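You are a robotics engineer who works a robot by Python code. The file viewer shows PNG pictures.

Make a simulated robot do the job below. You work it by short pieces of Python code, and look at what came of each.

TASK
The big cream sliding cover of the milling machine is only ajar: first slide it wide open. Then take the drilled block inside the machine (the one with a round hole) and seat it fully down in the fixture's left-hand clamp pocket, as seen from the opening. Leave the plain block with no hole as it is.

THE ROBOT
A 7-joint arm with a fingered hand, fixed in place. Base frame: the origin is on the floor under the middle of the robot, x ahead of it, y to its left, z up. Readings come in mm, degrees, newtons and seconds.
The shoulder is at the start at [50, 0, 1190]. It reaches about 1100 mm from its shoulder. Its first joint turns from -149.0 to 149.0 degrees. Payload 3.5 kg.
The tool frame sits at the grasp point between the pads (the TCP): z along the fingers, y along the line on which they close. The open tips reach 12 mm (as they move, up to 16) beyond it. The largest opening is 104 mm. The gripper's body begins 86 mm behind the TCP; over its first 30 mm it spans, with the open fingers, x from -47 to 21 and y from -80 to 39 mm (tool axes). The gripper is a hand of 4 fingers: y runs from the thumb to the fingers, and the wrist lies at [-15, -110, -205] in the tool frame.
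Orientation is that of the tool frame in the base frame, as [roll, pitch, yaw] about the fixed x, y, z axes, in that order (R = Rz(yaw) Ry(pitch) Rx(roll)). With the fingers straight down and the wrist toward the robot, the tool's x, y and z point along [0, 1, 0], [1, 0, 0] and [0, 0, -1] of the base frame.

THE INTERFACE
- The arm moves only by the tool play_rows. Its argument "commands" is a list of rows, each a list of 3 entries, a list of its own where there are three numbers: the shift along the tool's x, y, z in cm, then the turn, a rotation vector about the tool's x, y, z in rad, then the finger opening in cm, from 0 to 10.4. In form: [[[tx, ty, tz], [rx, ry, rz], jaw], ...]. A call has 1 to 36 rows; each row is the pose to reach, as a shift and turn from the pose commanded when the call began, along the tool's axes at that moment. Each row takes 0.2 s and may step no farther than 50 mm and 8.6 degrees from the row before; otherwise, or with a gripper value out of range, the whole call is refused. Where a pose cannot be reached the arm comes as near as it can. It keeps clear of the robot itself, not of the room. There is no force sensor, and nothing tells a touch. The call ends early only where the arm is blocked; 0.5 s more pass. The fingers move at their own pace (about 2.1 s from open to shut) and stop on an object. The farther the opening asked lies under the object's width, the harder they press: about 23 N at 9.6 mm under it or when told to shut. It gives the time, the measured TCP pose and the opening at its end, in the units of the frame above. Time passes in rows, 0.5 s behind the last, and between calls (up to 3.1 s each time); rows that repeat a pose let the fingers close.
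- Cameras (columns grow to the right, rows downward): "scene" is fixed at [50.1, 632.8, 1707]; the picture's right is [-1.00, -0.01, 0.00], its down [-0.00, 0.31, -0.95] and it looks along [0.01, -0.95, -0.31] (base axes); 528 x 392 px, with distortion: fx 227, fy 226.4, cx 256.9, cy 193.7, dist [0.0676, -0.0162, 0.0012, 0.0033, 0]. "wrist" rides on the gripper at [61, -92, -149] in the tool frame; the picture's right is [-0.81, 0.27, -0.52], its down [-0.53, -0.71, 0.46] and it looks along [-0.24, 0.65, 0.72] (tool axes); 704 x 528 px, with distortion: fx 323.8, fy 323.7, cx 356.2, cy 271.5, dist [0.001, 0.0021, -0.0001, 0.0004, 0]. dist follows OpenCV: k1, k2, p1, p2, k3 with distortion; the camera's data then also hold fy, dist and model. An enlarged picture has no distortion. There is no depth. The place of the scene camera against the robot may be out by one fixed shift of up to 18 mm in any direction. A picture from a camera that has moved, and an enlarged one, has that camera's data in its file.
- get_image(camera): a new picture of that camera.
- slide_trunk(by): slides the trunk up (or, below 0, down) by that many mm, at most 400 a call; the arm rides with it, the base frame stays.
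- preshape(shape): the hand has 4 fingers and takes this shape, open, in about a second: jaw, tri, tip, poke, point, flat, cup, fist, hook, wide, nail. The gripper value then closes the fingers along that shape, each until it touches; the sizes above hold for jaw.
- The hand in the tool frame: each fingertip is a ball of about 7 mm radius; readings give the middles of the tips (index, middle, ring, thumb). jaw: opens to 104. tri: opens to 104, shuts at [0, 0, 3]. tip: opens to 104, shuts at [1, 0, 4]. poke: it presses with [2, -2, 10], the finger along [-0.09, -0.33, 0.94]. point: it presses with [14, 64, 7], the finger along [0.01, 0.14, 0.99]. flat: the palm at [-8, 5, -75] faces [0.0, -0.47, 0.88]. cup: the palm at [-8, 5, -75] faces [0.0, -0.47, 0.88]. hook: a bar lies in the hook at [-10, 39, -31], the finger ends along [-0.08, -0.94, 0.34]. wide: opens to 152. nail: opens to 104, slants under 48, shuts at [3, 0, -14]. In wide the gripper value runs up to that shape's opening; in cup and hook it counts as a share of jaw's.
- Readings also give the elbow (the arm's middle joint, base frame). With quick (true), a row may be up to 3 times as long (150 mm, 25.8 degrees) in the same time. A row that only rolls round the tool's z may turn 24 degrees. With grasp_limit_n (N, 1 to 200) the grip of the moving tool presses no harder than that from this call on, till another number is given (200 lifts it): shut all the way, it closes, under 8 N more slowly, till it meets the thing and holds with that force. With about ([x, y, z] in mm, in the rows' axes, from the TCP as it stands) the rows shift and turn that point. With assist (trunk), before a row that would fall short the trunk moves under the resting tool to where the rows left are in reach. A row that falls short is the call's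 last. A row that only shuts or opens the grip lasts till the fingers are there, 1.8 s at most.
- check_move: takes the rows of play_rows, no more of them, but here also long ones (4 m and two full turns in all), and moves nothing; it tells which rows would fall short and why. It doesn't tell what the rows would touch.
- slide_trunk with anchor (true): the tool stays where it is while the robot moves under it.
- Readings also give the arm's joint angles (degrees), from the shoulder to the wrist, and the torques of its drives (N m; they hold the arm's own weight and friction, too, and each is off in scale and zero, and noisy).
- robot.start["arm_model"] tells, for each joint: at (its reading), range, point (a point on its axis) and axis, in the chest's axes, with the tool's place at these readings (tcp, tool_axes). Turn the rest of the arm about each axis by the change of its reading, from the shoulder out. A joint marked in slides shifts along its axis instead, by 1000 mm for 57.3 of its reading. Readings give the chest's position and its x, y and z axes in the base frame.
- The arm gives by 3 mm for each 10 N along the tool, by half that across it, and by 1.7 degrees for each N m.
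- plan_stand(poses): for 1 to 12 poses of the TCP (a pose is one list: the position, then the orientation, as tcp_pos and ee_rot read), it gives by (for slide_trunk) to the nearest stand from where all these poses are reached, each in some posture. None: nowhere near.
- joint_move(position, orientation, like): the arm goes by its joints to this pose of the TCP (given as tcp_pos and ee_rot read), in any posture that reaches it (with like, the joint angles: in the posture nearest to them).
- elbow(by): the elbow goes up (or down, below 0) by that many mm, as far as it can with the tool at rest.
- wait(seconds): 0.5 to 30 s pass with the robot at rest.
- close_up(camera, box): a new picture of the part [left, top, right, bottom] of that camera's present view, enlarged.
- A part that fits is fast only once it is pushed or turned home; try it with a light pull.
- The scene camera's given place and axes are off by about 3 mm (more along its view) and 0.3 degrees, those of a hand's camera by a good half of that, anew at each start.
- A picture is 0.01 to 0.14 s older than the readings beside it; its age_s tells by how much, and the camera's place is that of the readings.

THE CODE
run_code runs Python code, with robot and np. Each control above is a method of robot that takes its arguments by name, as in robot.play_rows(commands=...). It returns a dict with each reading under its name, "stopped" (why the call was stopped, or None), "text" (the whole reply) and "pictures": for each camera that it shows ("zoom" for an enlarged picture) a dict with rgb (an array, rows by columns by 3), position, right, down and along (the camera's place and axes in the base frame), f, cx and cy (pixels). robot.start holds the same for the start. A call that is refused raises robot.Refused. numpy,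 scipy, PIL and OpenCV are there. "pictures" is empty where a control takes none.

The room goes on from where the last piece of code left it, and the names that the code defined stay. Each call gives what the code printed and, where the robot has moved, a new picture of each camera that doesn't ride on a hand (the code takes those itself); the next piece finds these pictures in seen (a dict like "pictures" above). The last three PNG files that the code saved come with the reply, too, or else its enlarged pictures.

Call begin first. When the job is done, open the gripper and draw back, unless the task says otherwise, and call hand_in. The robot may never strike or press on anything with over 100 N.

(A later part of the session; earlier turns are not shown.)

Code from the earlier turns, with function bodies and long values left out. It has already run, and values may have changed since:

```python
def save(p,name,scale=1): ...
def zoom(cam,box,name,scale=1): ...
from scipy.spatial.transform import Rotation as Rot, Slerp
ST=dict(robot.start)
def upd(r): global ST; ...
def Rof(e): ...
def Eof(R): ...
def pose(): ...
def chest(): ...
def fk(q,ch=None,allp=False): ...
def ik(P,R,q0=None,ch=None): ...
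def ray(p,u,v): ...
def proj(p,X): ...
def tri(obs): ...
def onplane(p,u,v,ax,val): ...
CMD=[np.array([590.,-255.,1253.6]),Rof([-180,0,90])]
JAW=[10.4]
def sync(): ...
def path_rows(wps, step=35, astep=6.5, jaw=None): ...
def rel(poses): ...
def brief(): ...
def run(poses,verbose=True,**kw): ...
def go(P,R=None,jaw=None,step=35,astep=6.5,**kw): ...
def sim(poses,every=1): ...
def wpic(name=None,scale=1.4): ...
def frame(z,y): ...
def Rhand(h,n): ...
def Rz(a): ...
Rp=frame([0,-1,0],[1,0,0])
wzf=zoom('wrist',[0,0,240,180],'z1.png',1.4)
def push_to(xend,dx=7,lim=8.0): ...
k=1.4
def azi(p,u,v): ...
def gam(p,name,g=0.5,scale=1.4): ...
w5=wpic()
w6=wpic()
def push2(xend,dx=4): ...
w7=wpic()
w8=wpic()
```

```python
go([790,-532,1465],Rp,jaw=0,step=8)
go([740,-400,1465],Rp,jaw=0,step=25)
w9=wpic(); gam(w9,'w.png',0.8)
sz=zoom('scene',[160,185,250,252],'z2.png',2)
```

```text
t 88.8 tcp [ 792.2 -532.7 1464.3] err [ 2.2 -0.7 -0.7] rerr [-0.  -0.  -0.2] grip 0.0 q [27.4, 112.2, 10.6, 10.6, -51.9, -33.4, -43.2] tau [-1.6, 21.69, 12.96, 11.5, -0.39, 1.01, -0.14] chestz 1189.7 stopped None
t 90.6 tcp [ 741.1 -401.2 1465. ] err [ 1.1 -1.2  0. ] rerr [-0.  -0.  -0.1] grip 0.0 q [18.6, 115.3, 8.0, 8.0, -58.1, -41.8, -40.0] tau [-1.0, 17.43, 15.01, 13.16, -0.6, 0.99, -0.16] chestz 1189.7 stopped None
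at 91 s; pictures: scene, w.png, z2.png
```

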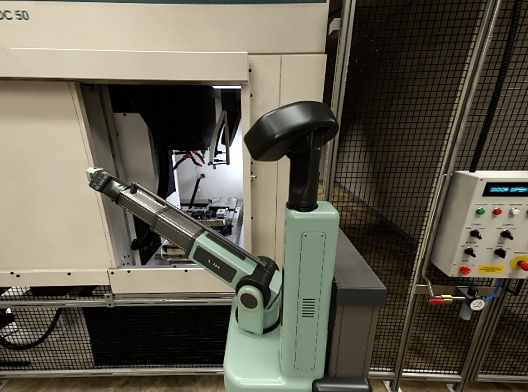

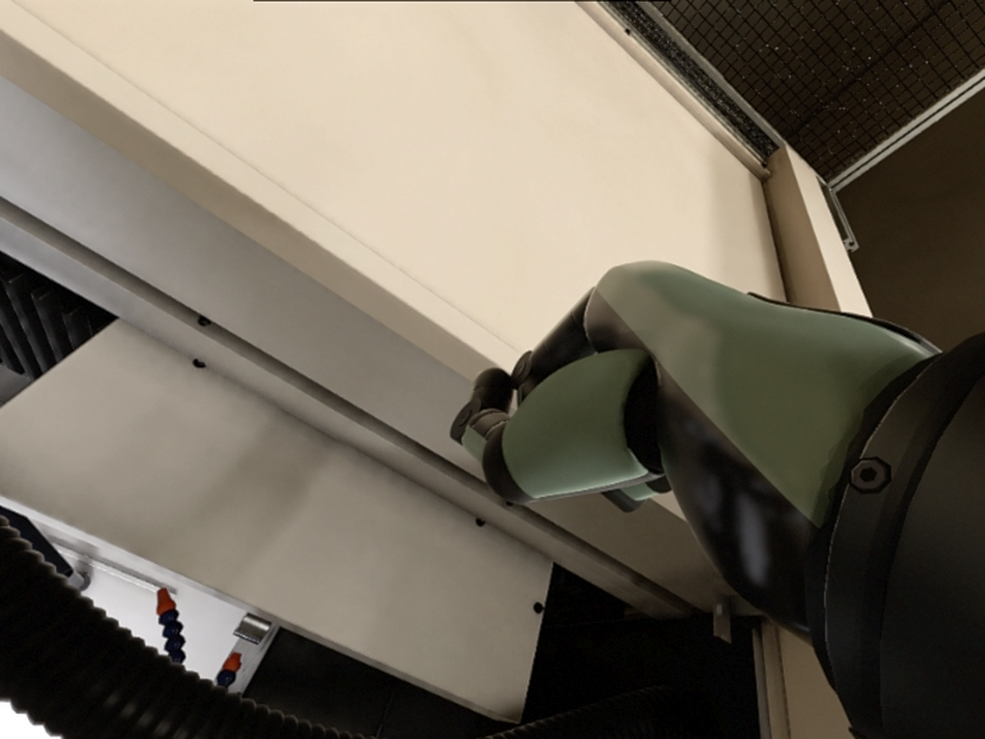

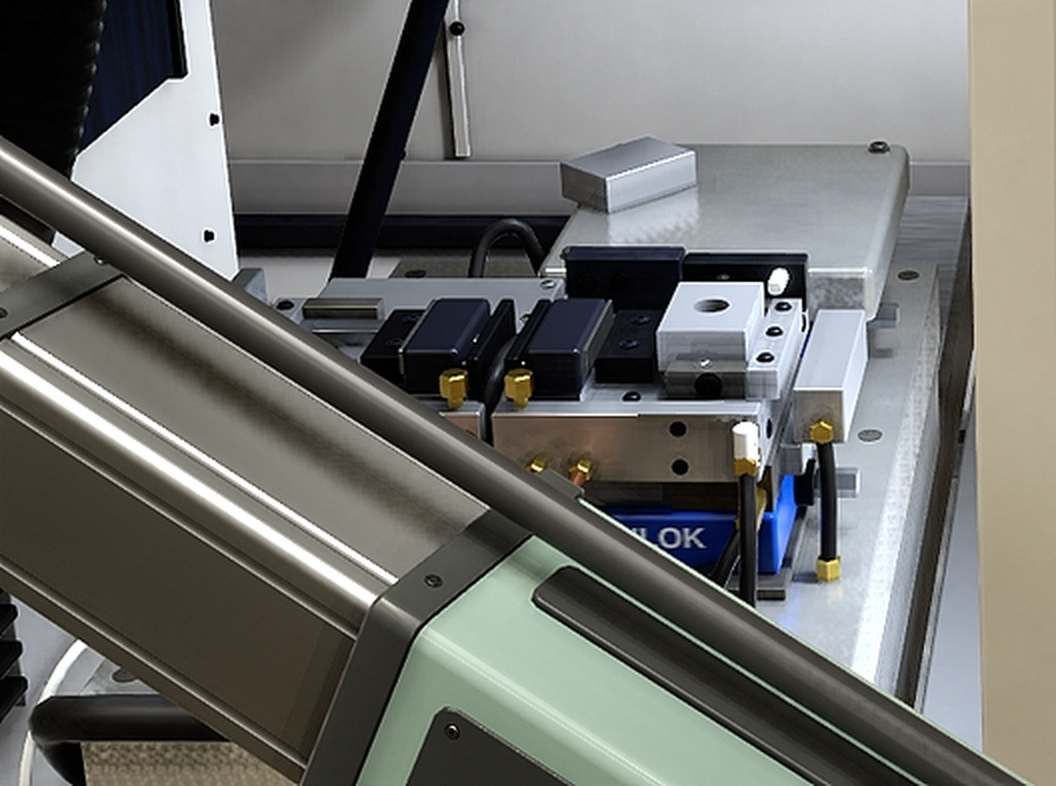

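```python
r=upd(robot.preshape(shape='jaw')); JAW[0]=10.4
Rd=frame([0,0,-1],[0,-1,0])
ps=path_rows([([560,-370,1380],Rot.from_matrix(Rp).as_matrix()@Rot.from_rotvec(Rot.from_matrix(Rp.T@Rd).as_rotvec()*0.6).as_matrix()),([420,-420,1300],Rd),([420,-520,1300],Rd)],jaw=10.4); sim(ps,3)
print(robot.check_move(commands=rel(ps))['text'])
```

```text
0 [ 725.  -397.5 1457.9] [ 18.  115.6   7.7   7.7 -60.5 -45.5 -33.4] True wrist [ 626.5 -187.3 1479.2]
3 [ 680.  -390.  1436.7] [ 16.9 116.4   7.4   7.4 -64.1 -57.1 -17. ] True wrist [ 614.6 -170.9 1482.2]
6 [ 635.  -382.5 1415.4] [ 16.8 117.8   7.    7.  -63.4 -68.3  -3.9] True wrist [ 598.4 -165.2 1491.5]
9 [ 590.  -375.  1394.2] [ 18.  119.7   6.7   6.7 -59.7 -78.6   7.7] True wrist [ 575.  -170.  1504.2]
12 [ 542.5 -376.2 1370. ] [ 21.5 121.7   6.2   6.2 -53.1 -86.8  18.4] True wrist [ 539.8 -192.8 1513.9]
15 [ 490. -395. 1340.] [ 28.7 123.    5.6   5.6 -43.2 -91.9  27.8] True wrist [ 489.1 -240.4 1514.5]
18 [ 437.5 -413.8 1310. ] [ 37.8 123.8   5.    5.  -31.4 -95.6  36.4] True wrist [ 427.7 -292.3 1508.7]
21 [ 420.  -486.7 1300. ] [ 46.8 121.4   5.9   5.9 -24.4 -92.4  35.9] True wrist [ 405.  -376.7 1505. ]
22 [ 420. -520. 1300.] [ 49.2 120.2   6.5   6.5 -23.2 -90.4  34.4] True wrist [ 405. -410. 1505.]
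every row is in reach
fingertips at the last pose, as now bent (base frame): [[428.0, -579.0, 1297.0], [410.0, -579.0, 1296.0], [394.0, -580.0, 1300.0], [421.0, -462.0, 1298.0]]
at 92 s; pictures: scene
```

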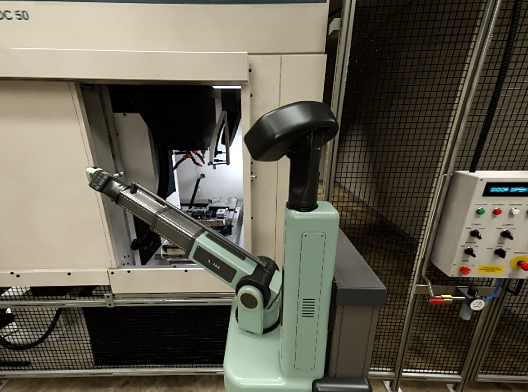

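```python
run(ps)
v1=wpic('w.png')
sz=zoom('scene',[130,130,250,250],'z2.png',2)
```

```text
t 97.0 tcp [ 421.3 -520.6 1299.6] err [ 1.3 -0.6 -0.4] rerr [ 0.2 -0.2  0.1] grip 98.8 q [48.9, 120.2, 6.5, 6.5, -23.1, -90.6, 34.6] tau [-0.45, 15.12, 17.79, 15.09, -0.46, 1.03, -0.12] chestz 1189.7 stopped None
at 97 s; pictures: scene, w.png, z2.png
```

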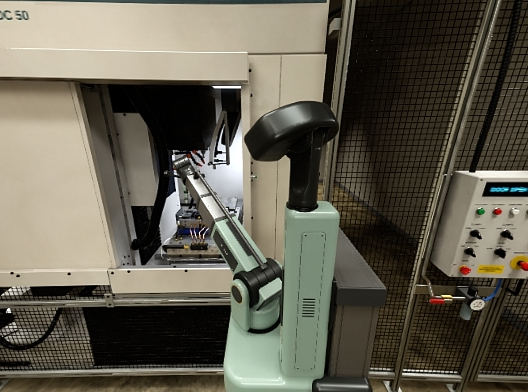

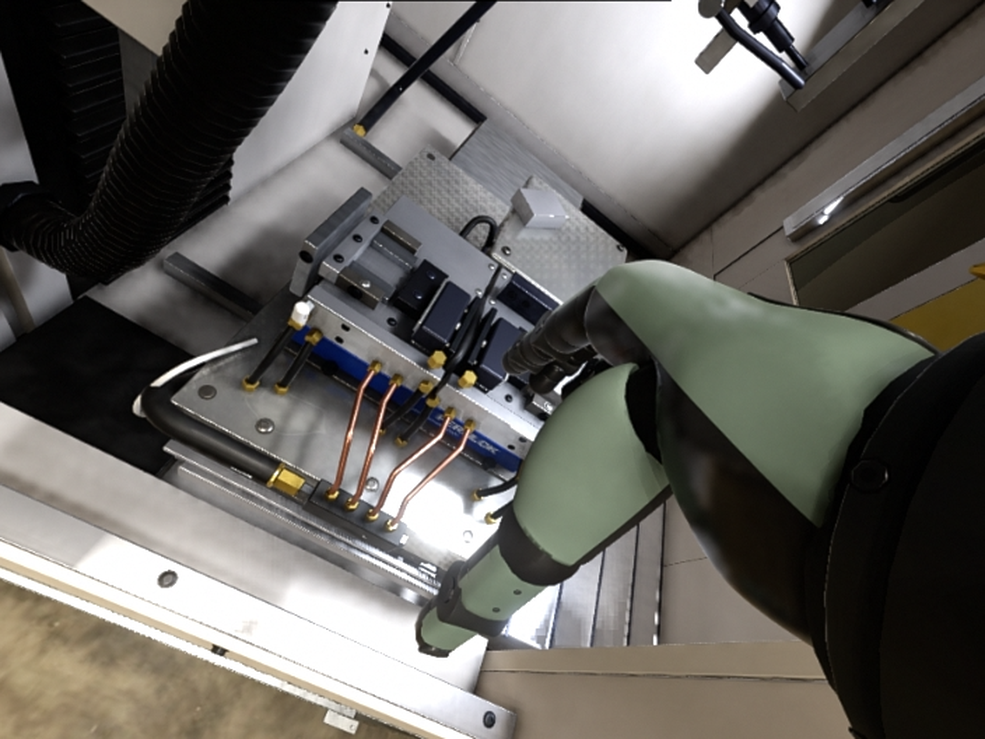

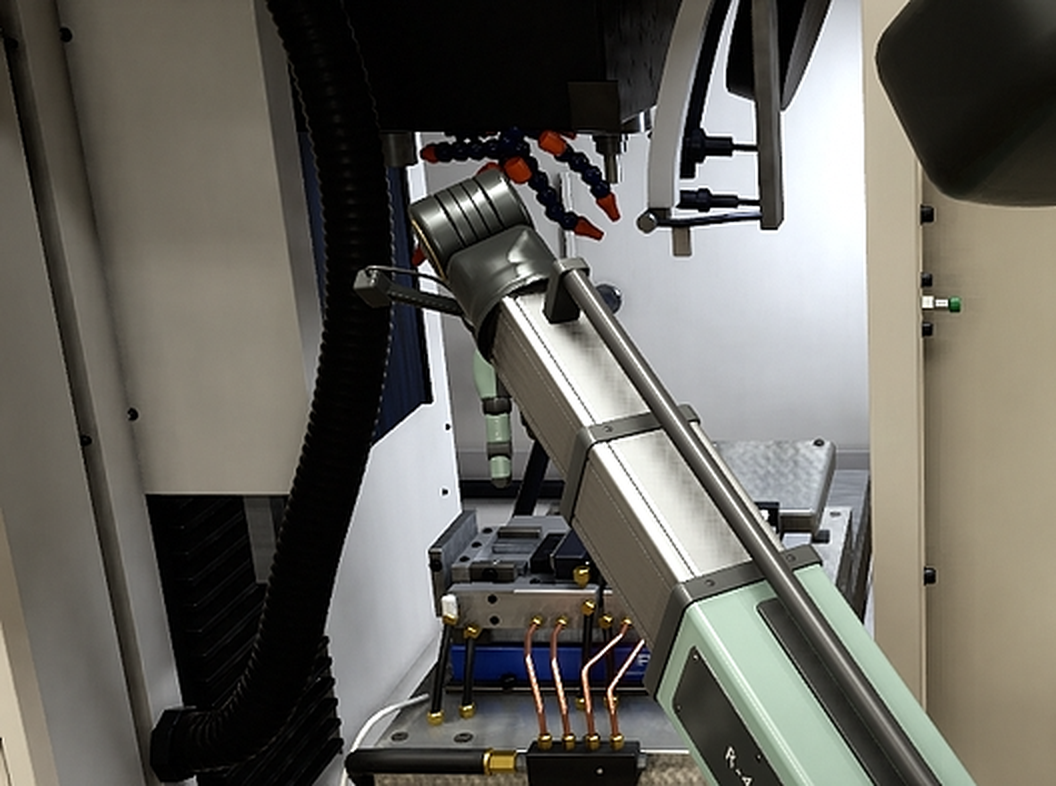

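```python
a1=zoom('wrist',[205,125,365,245],'z1.png',1.4)
sl=zoom('scene',[165,198,205,228],'z2.png',2)
szh=sz
```

```text
at 97 s; pictures: z1.png, z2.png
```

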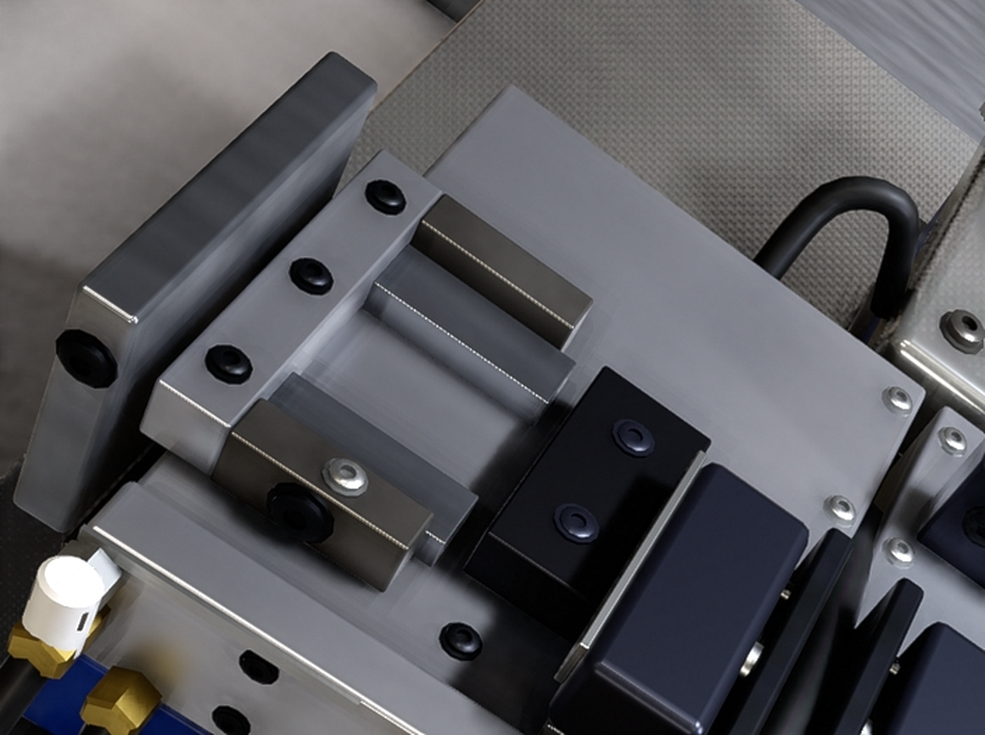

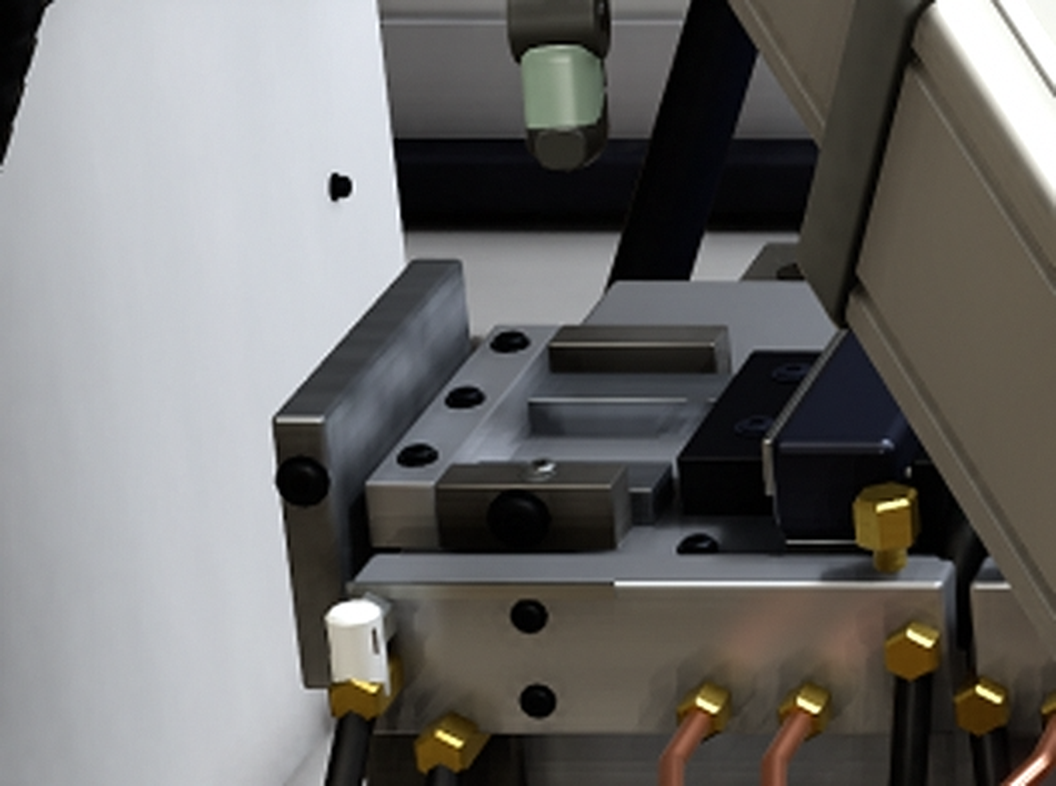

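```python
k=1.4
for n,(a,b) in dict(s1=((229,362),(418,455)),s2=((311,275),(464,397)),s3=((385,196),(510,341)),fs=((346,476),(541,466)),c1=((577,522),(755,425)),c2=((633,437),(790,372)),wall1=((80,287),(274,418)),wall2=((377,85),(461,261))).items():
    print(n,tri([(a1,a[0]/k,a[1]/k),(sl,b[0]/2,b[1]/2)]))
line=np.array([(262,0),(235,60),(200,120),(165,190),(130,235),(95,250)])/k
def dist_poly(pt,line):
    best=1e9
    for a,b in zip(line[:-1],line[1:]):
        t=np.clip((pt-a)@(b-a)/((b-a)@(b-a)),0,1); best=min(best,np.linalg.norm(pt-a-t*(b-a)))
    return best
for u,v in [(345,150),(356,260),(353,350),(338,440),(322,510),(305,580),(280,660)]:
    ys=np.arange(-560,-800,-2); ds=[dist_poly(proj(v1,onplane(szh,u/2,v/2,1,y))[0],line) for y in ys]
    y=ys[np.argmin(ds)]; print((u,v),onplane(szh,u/2,v/2,1,y),round(min(ds),1),'width',np.linalg.norm(onplane(szh,u/2,v/2,1,y)-onplane(szh,u/2+34,v/2,1,y)))
```

```text
s1 (array([ 559.9, -741.3, 1114.1]), array([2.4, 2.4]))
s2 (array([ 559.8, -777.6, 1114.5]), array([2.4, 2.4]))
s3 (array([ 559.6, -814.6, 1114.7]), array([2.7, 2.7]))
fs (array([ 526.5, -732.4, 1114.6]), array([2.8, 2.8]))
c1 (array([ 481.1, -762.8, 1112.5]), array([2.7, 2.7]))
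c2 (array([ 481.3, -797.7, 1112.6]), array([2.6, 2.6]))
wall1 (array([ 584.5, -715.4, 1135.4]), array([2.1, 2.1]))
wall2 (array([ 572.7, -822. , 1134.3]), array([2.5, 2.5]))
(345, 150) [ 649.4 -798.  1514.2] 657.3 width 65.27906552595084
(356, 260) [ 652.1 -798.  1407.1] 231.8 width 66.78050636108426
(353, 350) [ 564.  -560.  1380.9] 36.2 width 56.74643401861407
(338, 440) [ 649.7 -700.  1254.2] 0.1 width 64.66188012198785
(322, 510) [ 678.9 -710.  1179. ] 0.0 width 66.16849983839148
(305, 580) [ 741.6 -784.  1071.8] 0.0 width 70.92776531836152
(280, 660) [ 729.1 -684.  1030.8] 0.0 width 67.14851549720841
at 97 s; pictures: none, as the robot has not moved
```

```python
VIEWS={}
def box_for(p,pts,margin=8):
    uv=proj(p,pts); c=(uv.min(0)+uv.max(0))/2; s=(uv.max(0)-uv.min(0))/2+margin
    hw=max(s[0],s[1]*4/3,59); hh=hw*3/4
    c[0]=np.clip(c[0],hw,704-hw); c[1]=np.clip(c[1],hh,528-hh)
    return [int(round(x)) for x in (c[0]-hw,c[1]-hh,c[0]+hw,c[1]+hh)]
def cube(x0,x1,y0,y1,z0,z1): return [(x,y,z) for x in (x0,x1) for y in (y0,y1) for z in (z0,z1)]
LP=cube(475,570,-828,-725,1100,1118); RP=cube(255,350,-828,-720,1105,1140)
def view(name,pts,fn=None):
    p=wpic(); z=robot.close_up(camera='wrist',box=box_for(p,pts))['pictures']['zoom']
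    VIEWS[name]=dict(full=p,z=z,P=pose()[0],R=pose()[1],q=ST['joint angles'],cmd=(CMD[0].copy(),CMD[1].copy()))
    if fn: gam(z,fn,0.8)
    return z
go([440,-680,1230],Rd,step=25)
view('L2',LP,'z1.png')
go([420,-780,1230],Rd,step=25)
view('L3',LP,'z2.png'); save(VIEWS['L3']['full'],'w.png',1.4)
```

```text
t 99.1 tcp [ 440.4 -681.4 1230.9] err [ 0.4 -1.4  0.9] rerr [ 0.3 -0.2  0.1] grip 98.8 q [56.6, 109.8, 9.4, 9.3, -19.6, -78.4, 31.8] tau [-0.88, 19.75, 11.69, 10.75, -0.39, 1.01, -0.11] chestz 1189.7 stopped None
t 100.6 tcp [ 422.1 -780.  1230.1] err [2.1 0.  0.1] rerr [ 0.2 -0.2  0.1] grip 98.8 q [62.0, 108.0, 11.4, 11.4, -16.8, -75.0, 27.5] tau [-0.43, 22.12, 10.95, 10.23, -0.41, 1.1, -0.17] chestz 1188.7 stopped None
at 101 s; pictures: scene, z1.png, z2.png, w.png
```

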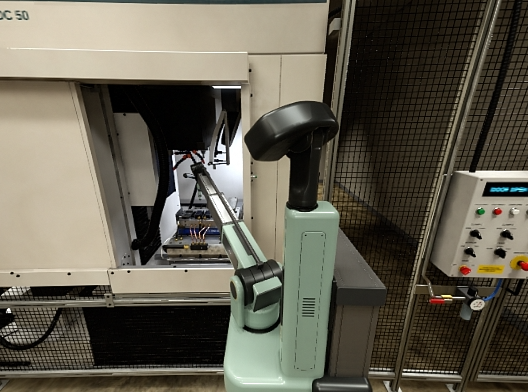

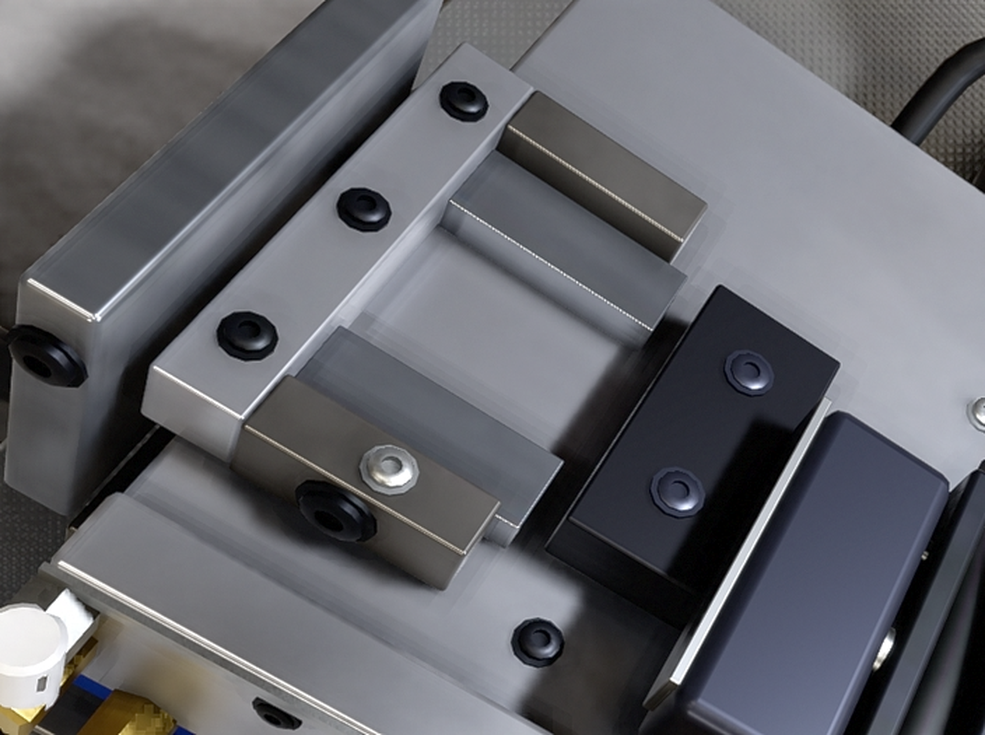

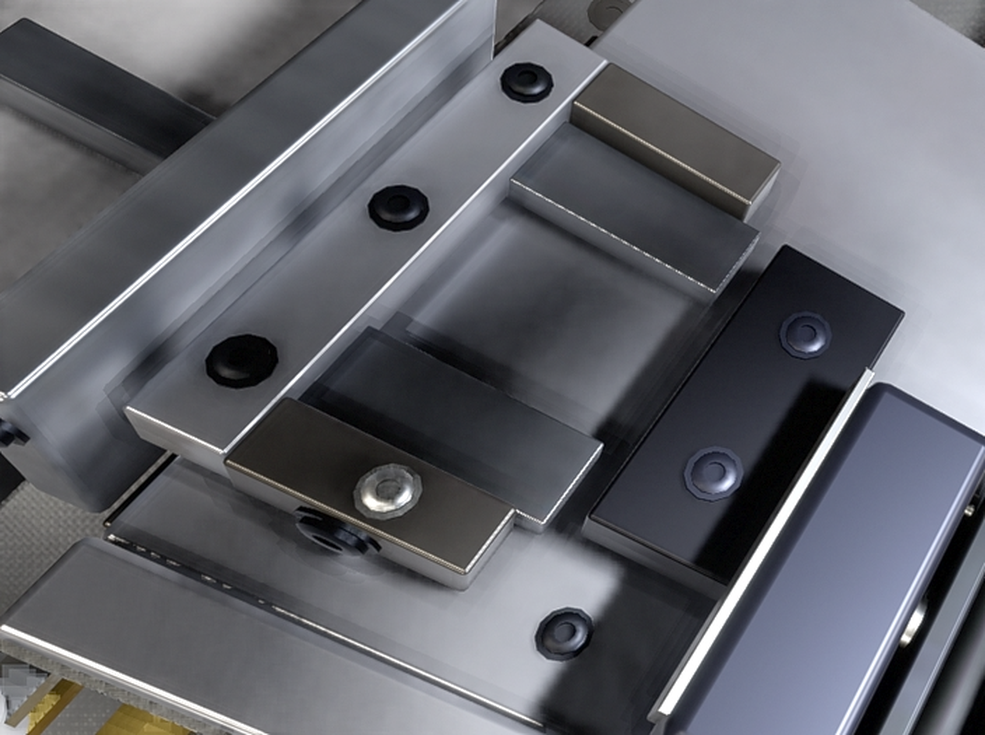

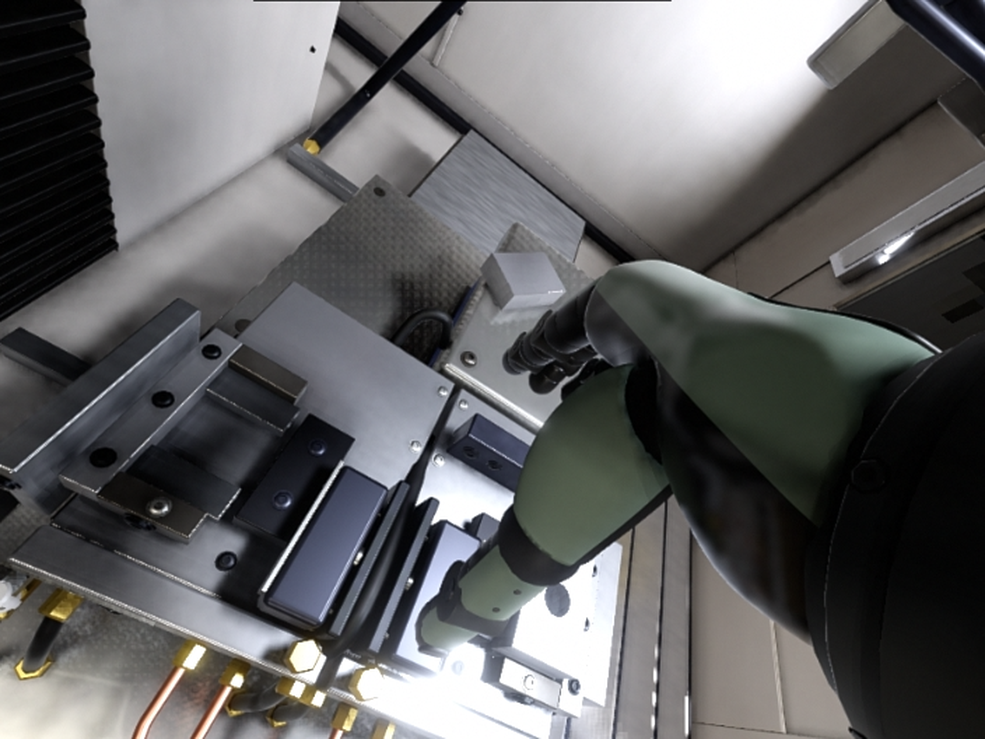

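```python
go([300,-790,1230],Rd,step=25)
view('R1',RP,'z1.png'); save(VIEWS['R1']['full'],'w.png',1.4)
sz=zoom('scene',[190,140,270,260],'z2.png',2)
```

```text
t 102.1 tcp [ 300.9 -791.3 1229.3] err [ 0.9 -1.3 -0.7] rerr [ 0.2 -0.3  0.1] grip 98.8 q [70.9, 108.8, 10.3, 10.3, -11.6, -73.7, 18.8] tau [-1.12, 20.9, 11.6, 10.12, -0.23, 1.03, -0.15] chestz 1188.7 stopped None
at 102 s; pictures: scene, z1.png, w.png, z2.png
```

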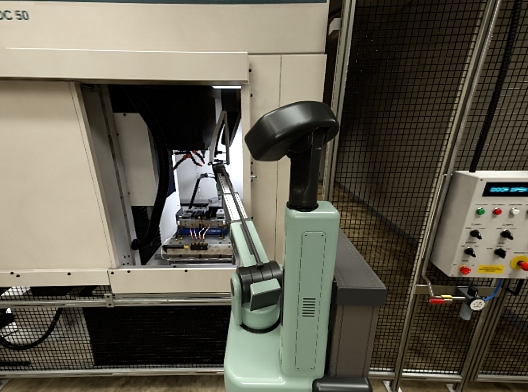

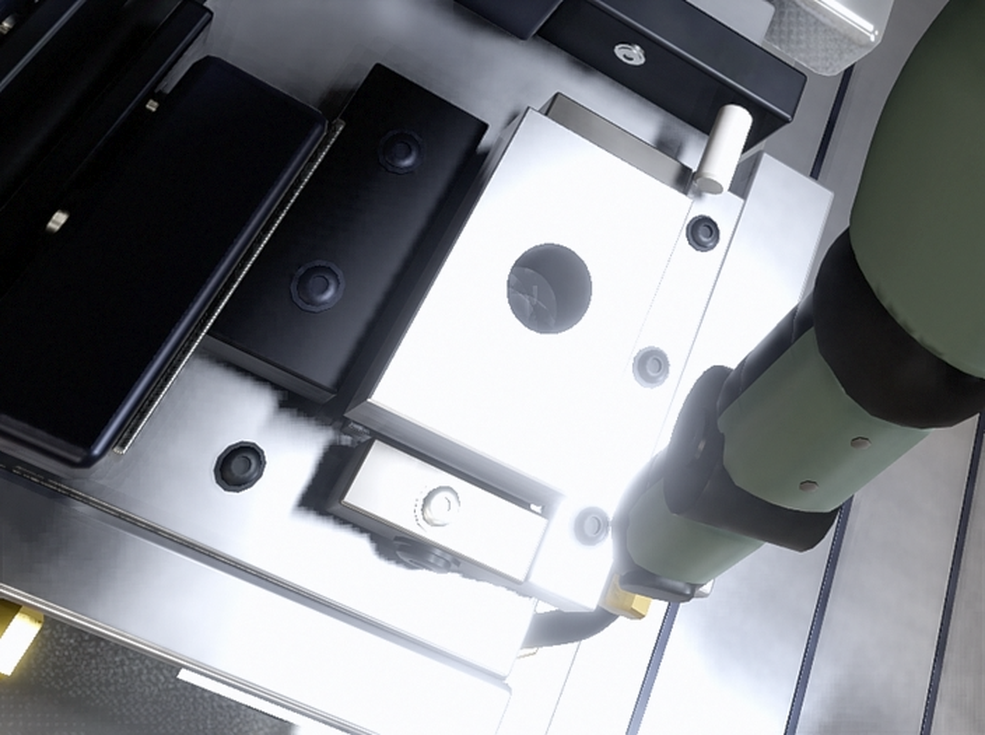

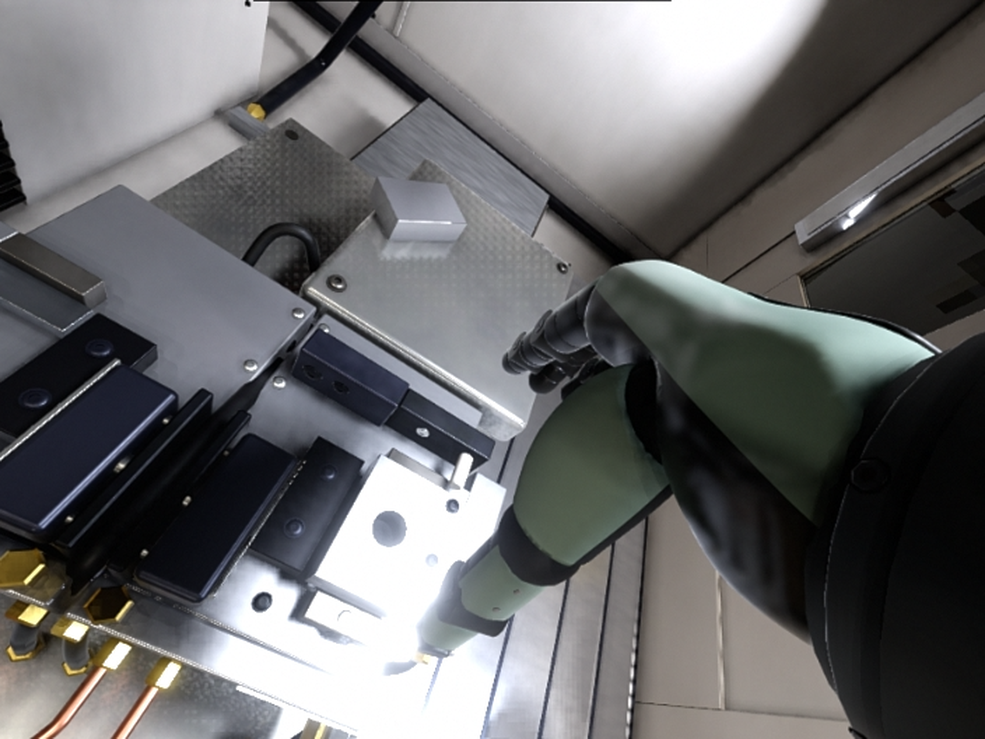

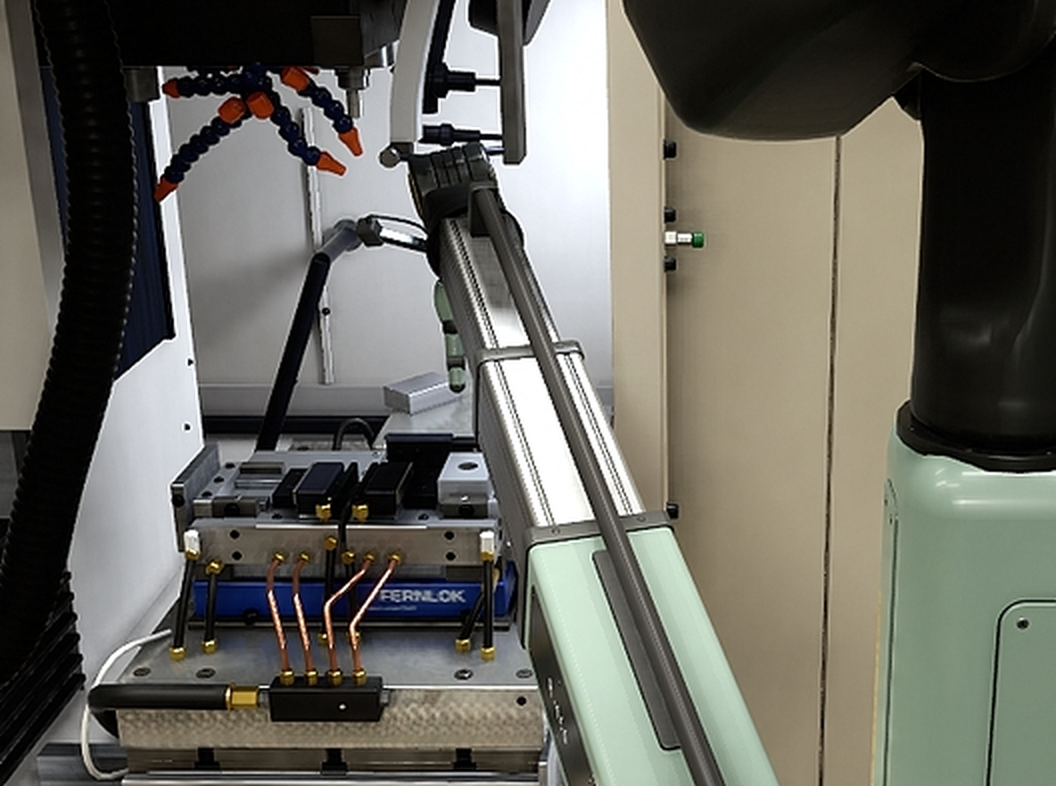

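```python
go([285,-690,1230],Rd,step=25)
view('R2',RP,'z1.png'); 
go([340,-760,1185],Rd,step=25)
view('R3',RP,'z2.png'); 
go([290,-735,1185],Rd,step=25)
view('R4',RP,'z3.png'); 
```

```text
t 103.6 tcp [ 285.4 -691.8 1228.6] err [ 0.4 -1.8 -1.4] rerr [ 0.1 -0.2  0.1] grip 98.8 q [69.1, 111.6, 7.6, 7.6, -12.6, -76.6, 19.9] tau [-1.11, 17.36, 13.02, 11.73, -0.13, 0.93, -0.19] chestz 1188.7 stopped None
t 105.0 tcp [ 341.2 -761.1 1184.5] err [ 1.2 -1.1 -0.5] rerr [ 0.2 -0.2  0.1] grip 98.8 q [66.9, 105.9, 9.6, 9.6, -14.3, -71.7, 23.3] tau [-0.61, 20.3, 9.47, 9.04, -0.19, 1.08, -0.11] chestz 1188.7 stopped None
t 106.1 tcp [ 290.6 -736.5 1184.6] err [ 0.6 -1.5 -0.4] rerr [ 0.1 -0.3  0.1] grip 98.8 q [70.2, 106.8, 8.4, 8.4, -12.2, -71.8, 20.0] tau [-1.01, 19.58, 10.11, 9.3, -0.29, 0.96, -0.11] chestz 1188.7 stopped None
at 106 s; pictures: scene, z1.png, z2.png, z3.png
```

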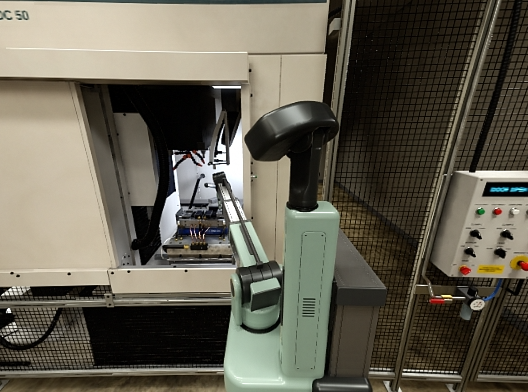

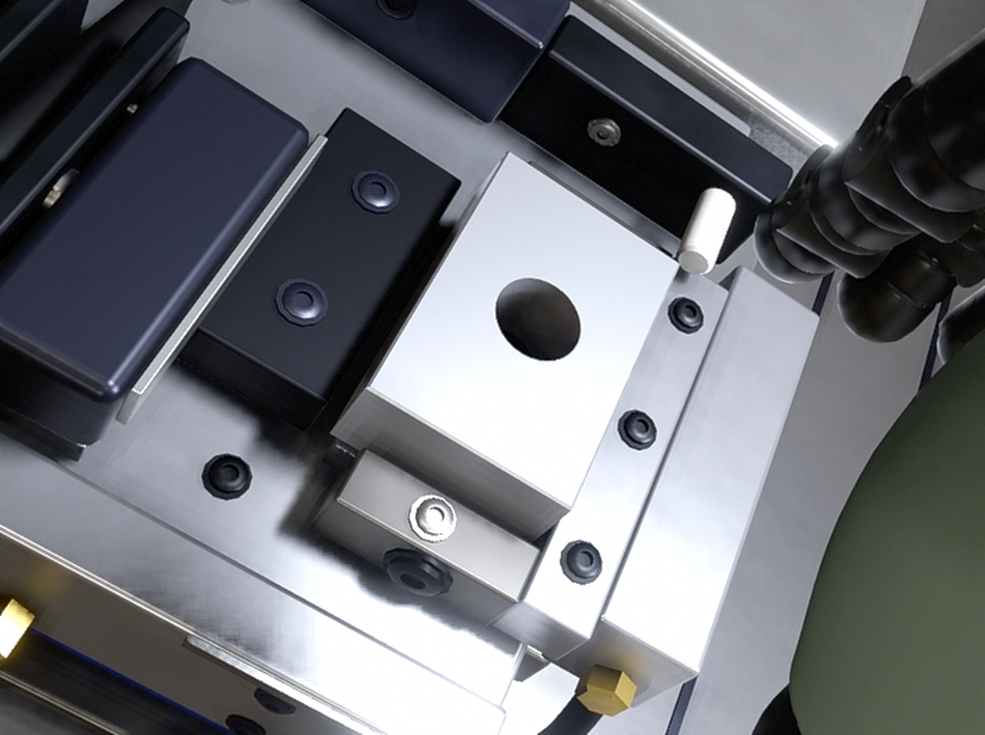

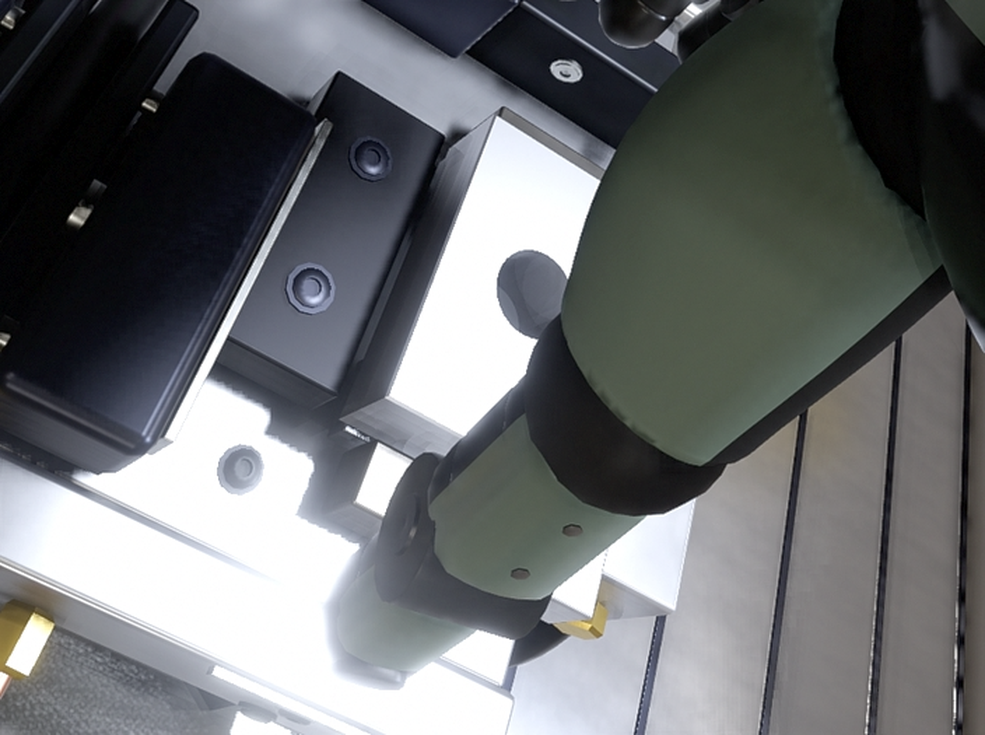

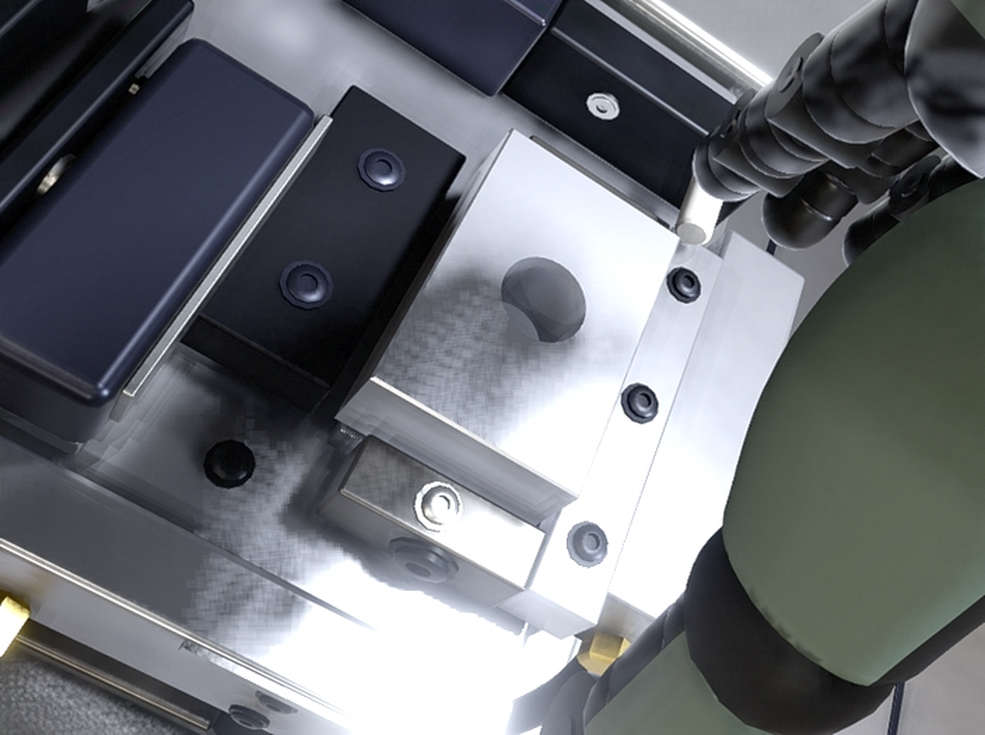

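```python
VIEWS['L1']=dict(z=a1); VIEWS['R0']=dict(z=wzf)
OBS={
'b_BL':dict(R1=(529,108),R2=(510,152),R3=(497,114),R4=(513,129),R0=(562,361)),
'b_FL':dict(R1=(368,400),R2=(368,387),R3=(386,397),R4=(372,378),R0=(463,247)),
'b_FR':dict(R2=(571,509),R4=(578,497),R0=(365,377)),
'b_BR':dict(R1=(694,200),R2=(679,262),R4=(680,236),R0=(484,477)),
'b_FLbot':dict(R1=(345,414),R2=(331,434),R3=(340,418),R4=(335,417)),
'rf_FL':dict(R1=(340,502),R2=(336,500),R4=(340,491),R0=(360,196)),
'rf_BL':dict(R1=(376,438),R2=(366,449),R3=(378,442),R4=(372,435)),
'rf_FR':dict(R1=(527,582),R2=(519,601),R4=(526,588),R0=(268,320)),
'rb_BL':dict(R1=(557,92),R2=(533,160),R4=(535,135)),
'rc_BR':dict(R1=(488,125),R2=(461,182),R3=(444,136),R4=(466,158)),
'rc_BL':dict(R1=(379,63),R2=(346,108),R3=(338,71),R4=(354,85)),
'rc_FR':dict(R1=(336,394),R2=(326,400),R3=(337,394),R4=(330,387)),
'pin_tip':dict(R1=(708,184),R2=(694,261),R4=(692,233),R0=(462,485)),
'pin_base':dict(R1=(737,115),R2=(719,200),R0=(492,510)),
'plate_screw':dict(R1=(629,54),R2=(604,132),R3=(566,70),R4=(602,106),R0=(537,427)),
'plate_BL':dict(R2=(570,15),R0=(617,416)),
'plate_BR':dict(R1=(806,75),R2=(795,172),R0=(510,566)),
'rs1':dict(R1=(592,524),R2=(581,561),R4=(587,543),R0=(287,372)),
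'rs2':dict(R1=(651,366),R2=(637,429),R4=(640,402),R0=(358,427)),
'rs3':dict(R1=(704,232),R2=(686,314),R4=(684,284),R0=(418,474)),
'rfs':dict(R1=(441,505),R2=(433,516),R4=(439,504),R0=(341,265)),
'lf_BL':dict(L1=(262,398),L2=(288,375),L3=(285,397)),
'lf_BR':dict(L1=(433,514),L2=(499,501),L3=(514,510)),
'lf_FL':dict(L1=(232,432),L2=(245,424),L3=(224,461)),
'lf_FR':dict(L1=(408,549),L2=(464,555),L3=(466,574)),
'lb_FL':dict(L1=(423,220),L2=(508,125),L3=(573,101)),
'lb_FR':dict(L1=(573,328),L2=(683,241),L3=(751,204)),
'lb_BL':dict(L1=(444,194),L2=(536,90),L3=(609,62)),
'lb_BR':dict(L1=(593,299),L2=(708,205),L3=(780,162)),
'lc_BL':dict(L1=(605,366),L2=(720,285),L3=(785,244)),
'lc_FL':dict(L1=(487,534),L2=(568,516),L3=(587,518)),
'lrp_FL':dict(L1=(375,284),L2=(450,201),L3=(511,179)),
'lrp_FR':dict(L1=(549,403),L2=(651,330),L3=(716,292)),
'lfp_BL':dict(L1=(294,372),L2=(341,326),L3=(369,327)),
'lfp_BR':dict(L1=(478,495),L2=(563,459),L3=(603,443)),
'lj_FL':dict(L1=(160,381),L2=(153,367),L3=(127,408)),
'lj_BL':dict(L1=(383,149),L2=(464,42),L3=(539,19)),
}
PT={}
for n,o in OBS.items():
    X,res=tri([(VIEWS[v]['z'],(u+.5)/1.4-.5,(w_+.5)/1.4-.5) for v,(u,w_) in o.items()]); PT[n]=X; print(n,X,res)
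```

```text
b_BL [ 330.1 -824.6 1120.2] [0.6 2.5 1.2 0.9 3.5]
b_FL [ 330.2 -750.5 1119.7] [0.4 2.1 0.7 0.8 2.5]
b_FR [ 281.2 -748.9 1120.7] [2.  1.3 2.2]
b_BR [ 281.2 -823.5 1121.8] [0.9 2.  1.  2.2]
b_FLbot [ 329.2 -752.1 1091.9] [0.6 1.4 0.7 1.3]
rf_FL [ 322.8 -734.  1102.2] [0.5 2.  0.9 1.9]
rf_BL [ 321.5 -748.9 1099.8] [0.5 1.2 0.4 1.2]
rf_FR [ 278.3 -734.4 1102.5] [0.9 1.8 0.9 2. ]
rb_BL [ 321.9 -842.  1102.5] [0.8 1.5 1.1]
rc_BR [ 334.  -825.3 1100. ] [0.6 1.4 0.5 1.1]
rc_BL [ 366.2 -825.5 1100.2] [0.3 1.4 0.4 1.3]
rc_FR [ 334.3 -753.4 1100.9] [0.6 1.2 0.5 1.1]
pin_tip [ 275.5 -834.6 1112.2] [0.5 2.1 1.1 2. ]
pin_base [ 275.4 -857.1 1112.5] [1.  1.6 1.6]
plate_screw [ 310.7 -859.9 1107.5] [0.5 2.4 0.8 0.7 2.3]
plate_BL [ 334.  -872.7 1120.5] [1.8 1.8]
plate_BR [ 261.6 -876.5 1118.9] [1.6 2.8 2.2]
rs1 [ 269.6 -749.4 1104. ] [1.2 2.  0.7 2.2]
rs2 [ 269.7 -787.1 1104.4] [0.7 2.1 1.  2.1]
rs3 [ 269.6 -825.1 1104.6] [0.9 2.  0.9 2.1]
rfs [ 303.7 -740.6 1104.5] [0.9 2.  0.9 2.3]
lf_BL [ 555.6 -747.  1103. ] [1.  0.3 0.8]
lf_BR [ 511.8 -746.7 1102.5] [0.9 0.5 0.4]
lf_FL [ 555.5 -733.6 1103.2] [1.  0.2 0.7]
lf_FR [ 511.5 -733.5 1102.6] [0.9 0.4 0.5]
lb_FL [ 555.3 -827.3 1102.9] [1.  0.3 0.8]
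lb_FR [ 511.3 -827.7 1101.8] [0.8 0.3 0.5]
lb_BL [ 555.8 -840.9 1102.2] [1.  0.2 0.8]
lb_BR [ 511.6 -840.9 1102.3] [0.8 0.2 0.8]
lc_BL [ 499.6 -823.2 1101.5] [0.7 0.1 0.6]
lc_FL [ 499.7 -751.2 1102.5] [1.  0.5 0.6]
lrp_FL [ 555.7 -808.  1094. ] [1.1 0.3 0.8]
lrp_FR [ 506.2 -807.8 1094.2] [1.2 0.5 0.7]
lfp_BL [ 555.6 -766.6 1095.2] [0.8 0.2 0.6]
lfp_BR [ 506.6 -767.1 1094.8] [0.7 0.3 0.4]
lj_FL [ 573.3 -734.8 1102.7] [0.9 0.4 0.6]
lj_BL [ 573.6 -841.4 1102. ] [0.9 0.5 0.6]
at 106 s; pictures: none, as the robot has not moved
```

```python
go([400,-660,1240],Rd,step=25)
r=upd(robot.preshape(shape='tri')); print(r['grip_width'],r['fingertips'])
for j in (9.0,8.4,7.5,6.5):
    r=go(CMD[0],Rd,jaw=j,verbose=False); r=upd(robot.wait(seconds=0.6)); print(j,r['grip_width'],r['fingertips'])
r=go(CMD[0],Rd,jaw=7.5,verbose=False)
v=wpic('w.png')
sz=zoom('scene',[140,140,220,220],'z2.png',2)
```

```text
t 107.7 tcp [ 401.  -660.  1239.3] err [ 1.   0.  -0.7] rerr [ 0.1 -0.1  0. ] grip 98.8 q [58.5, 111.7, 8.4, 8.4, -18.7, -79.5, 29.6] tau [-0.61, 18.76, 13.13, 11.91, -0.21, 0.86, -0.15] chestz 1188.7 stopped None
97.6 [[8.0, 57.4, 4.3], [-8.5, 58.4, 3.5], [-24.9, -6.8, -52.1], [-0.5, -58.9, 0.6]]
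9.0 93.0 [[9.0, 53.0, 3.5], [-9.2, 52.7, 4.0], [-24.8, -7.5, -55.1], [0.9, -53.3, 2.2]]
8.4 82.8 [[9.6, 48.8, 4.6], [-9.2, 49.0, 4.2], [-24.8, -7.5, -55.1], [0.2, -49.1, 2.6]]
7.5 78.7 [[8.8, 44.7, 4.2], [-9.6, 45.1, 4.0], [-24.8, -7.5, -55.1], [0.2, -45.5, 2.6]]
6.5 66.1 [[8.8, 39.6, 4.3], [-9.2, 40.1, 3.8], [-24.8, -6.8, -55.6], [-0.2, -40.9, 2.8]]
at 116 s; pictures: scene, w.png, z2.png
```

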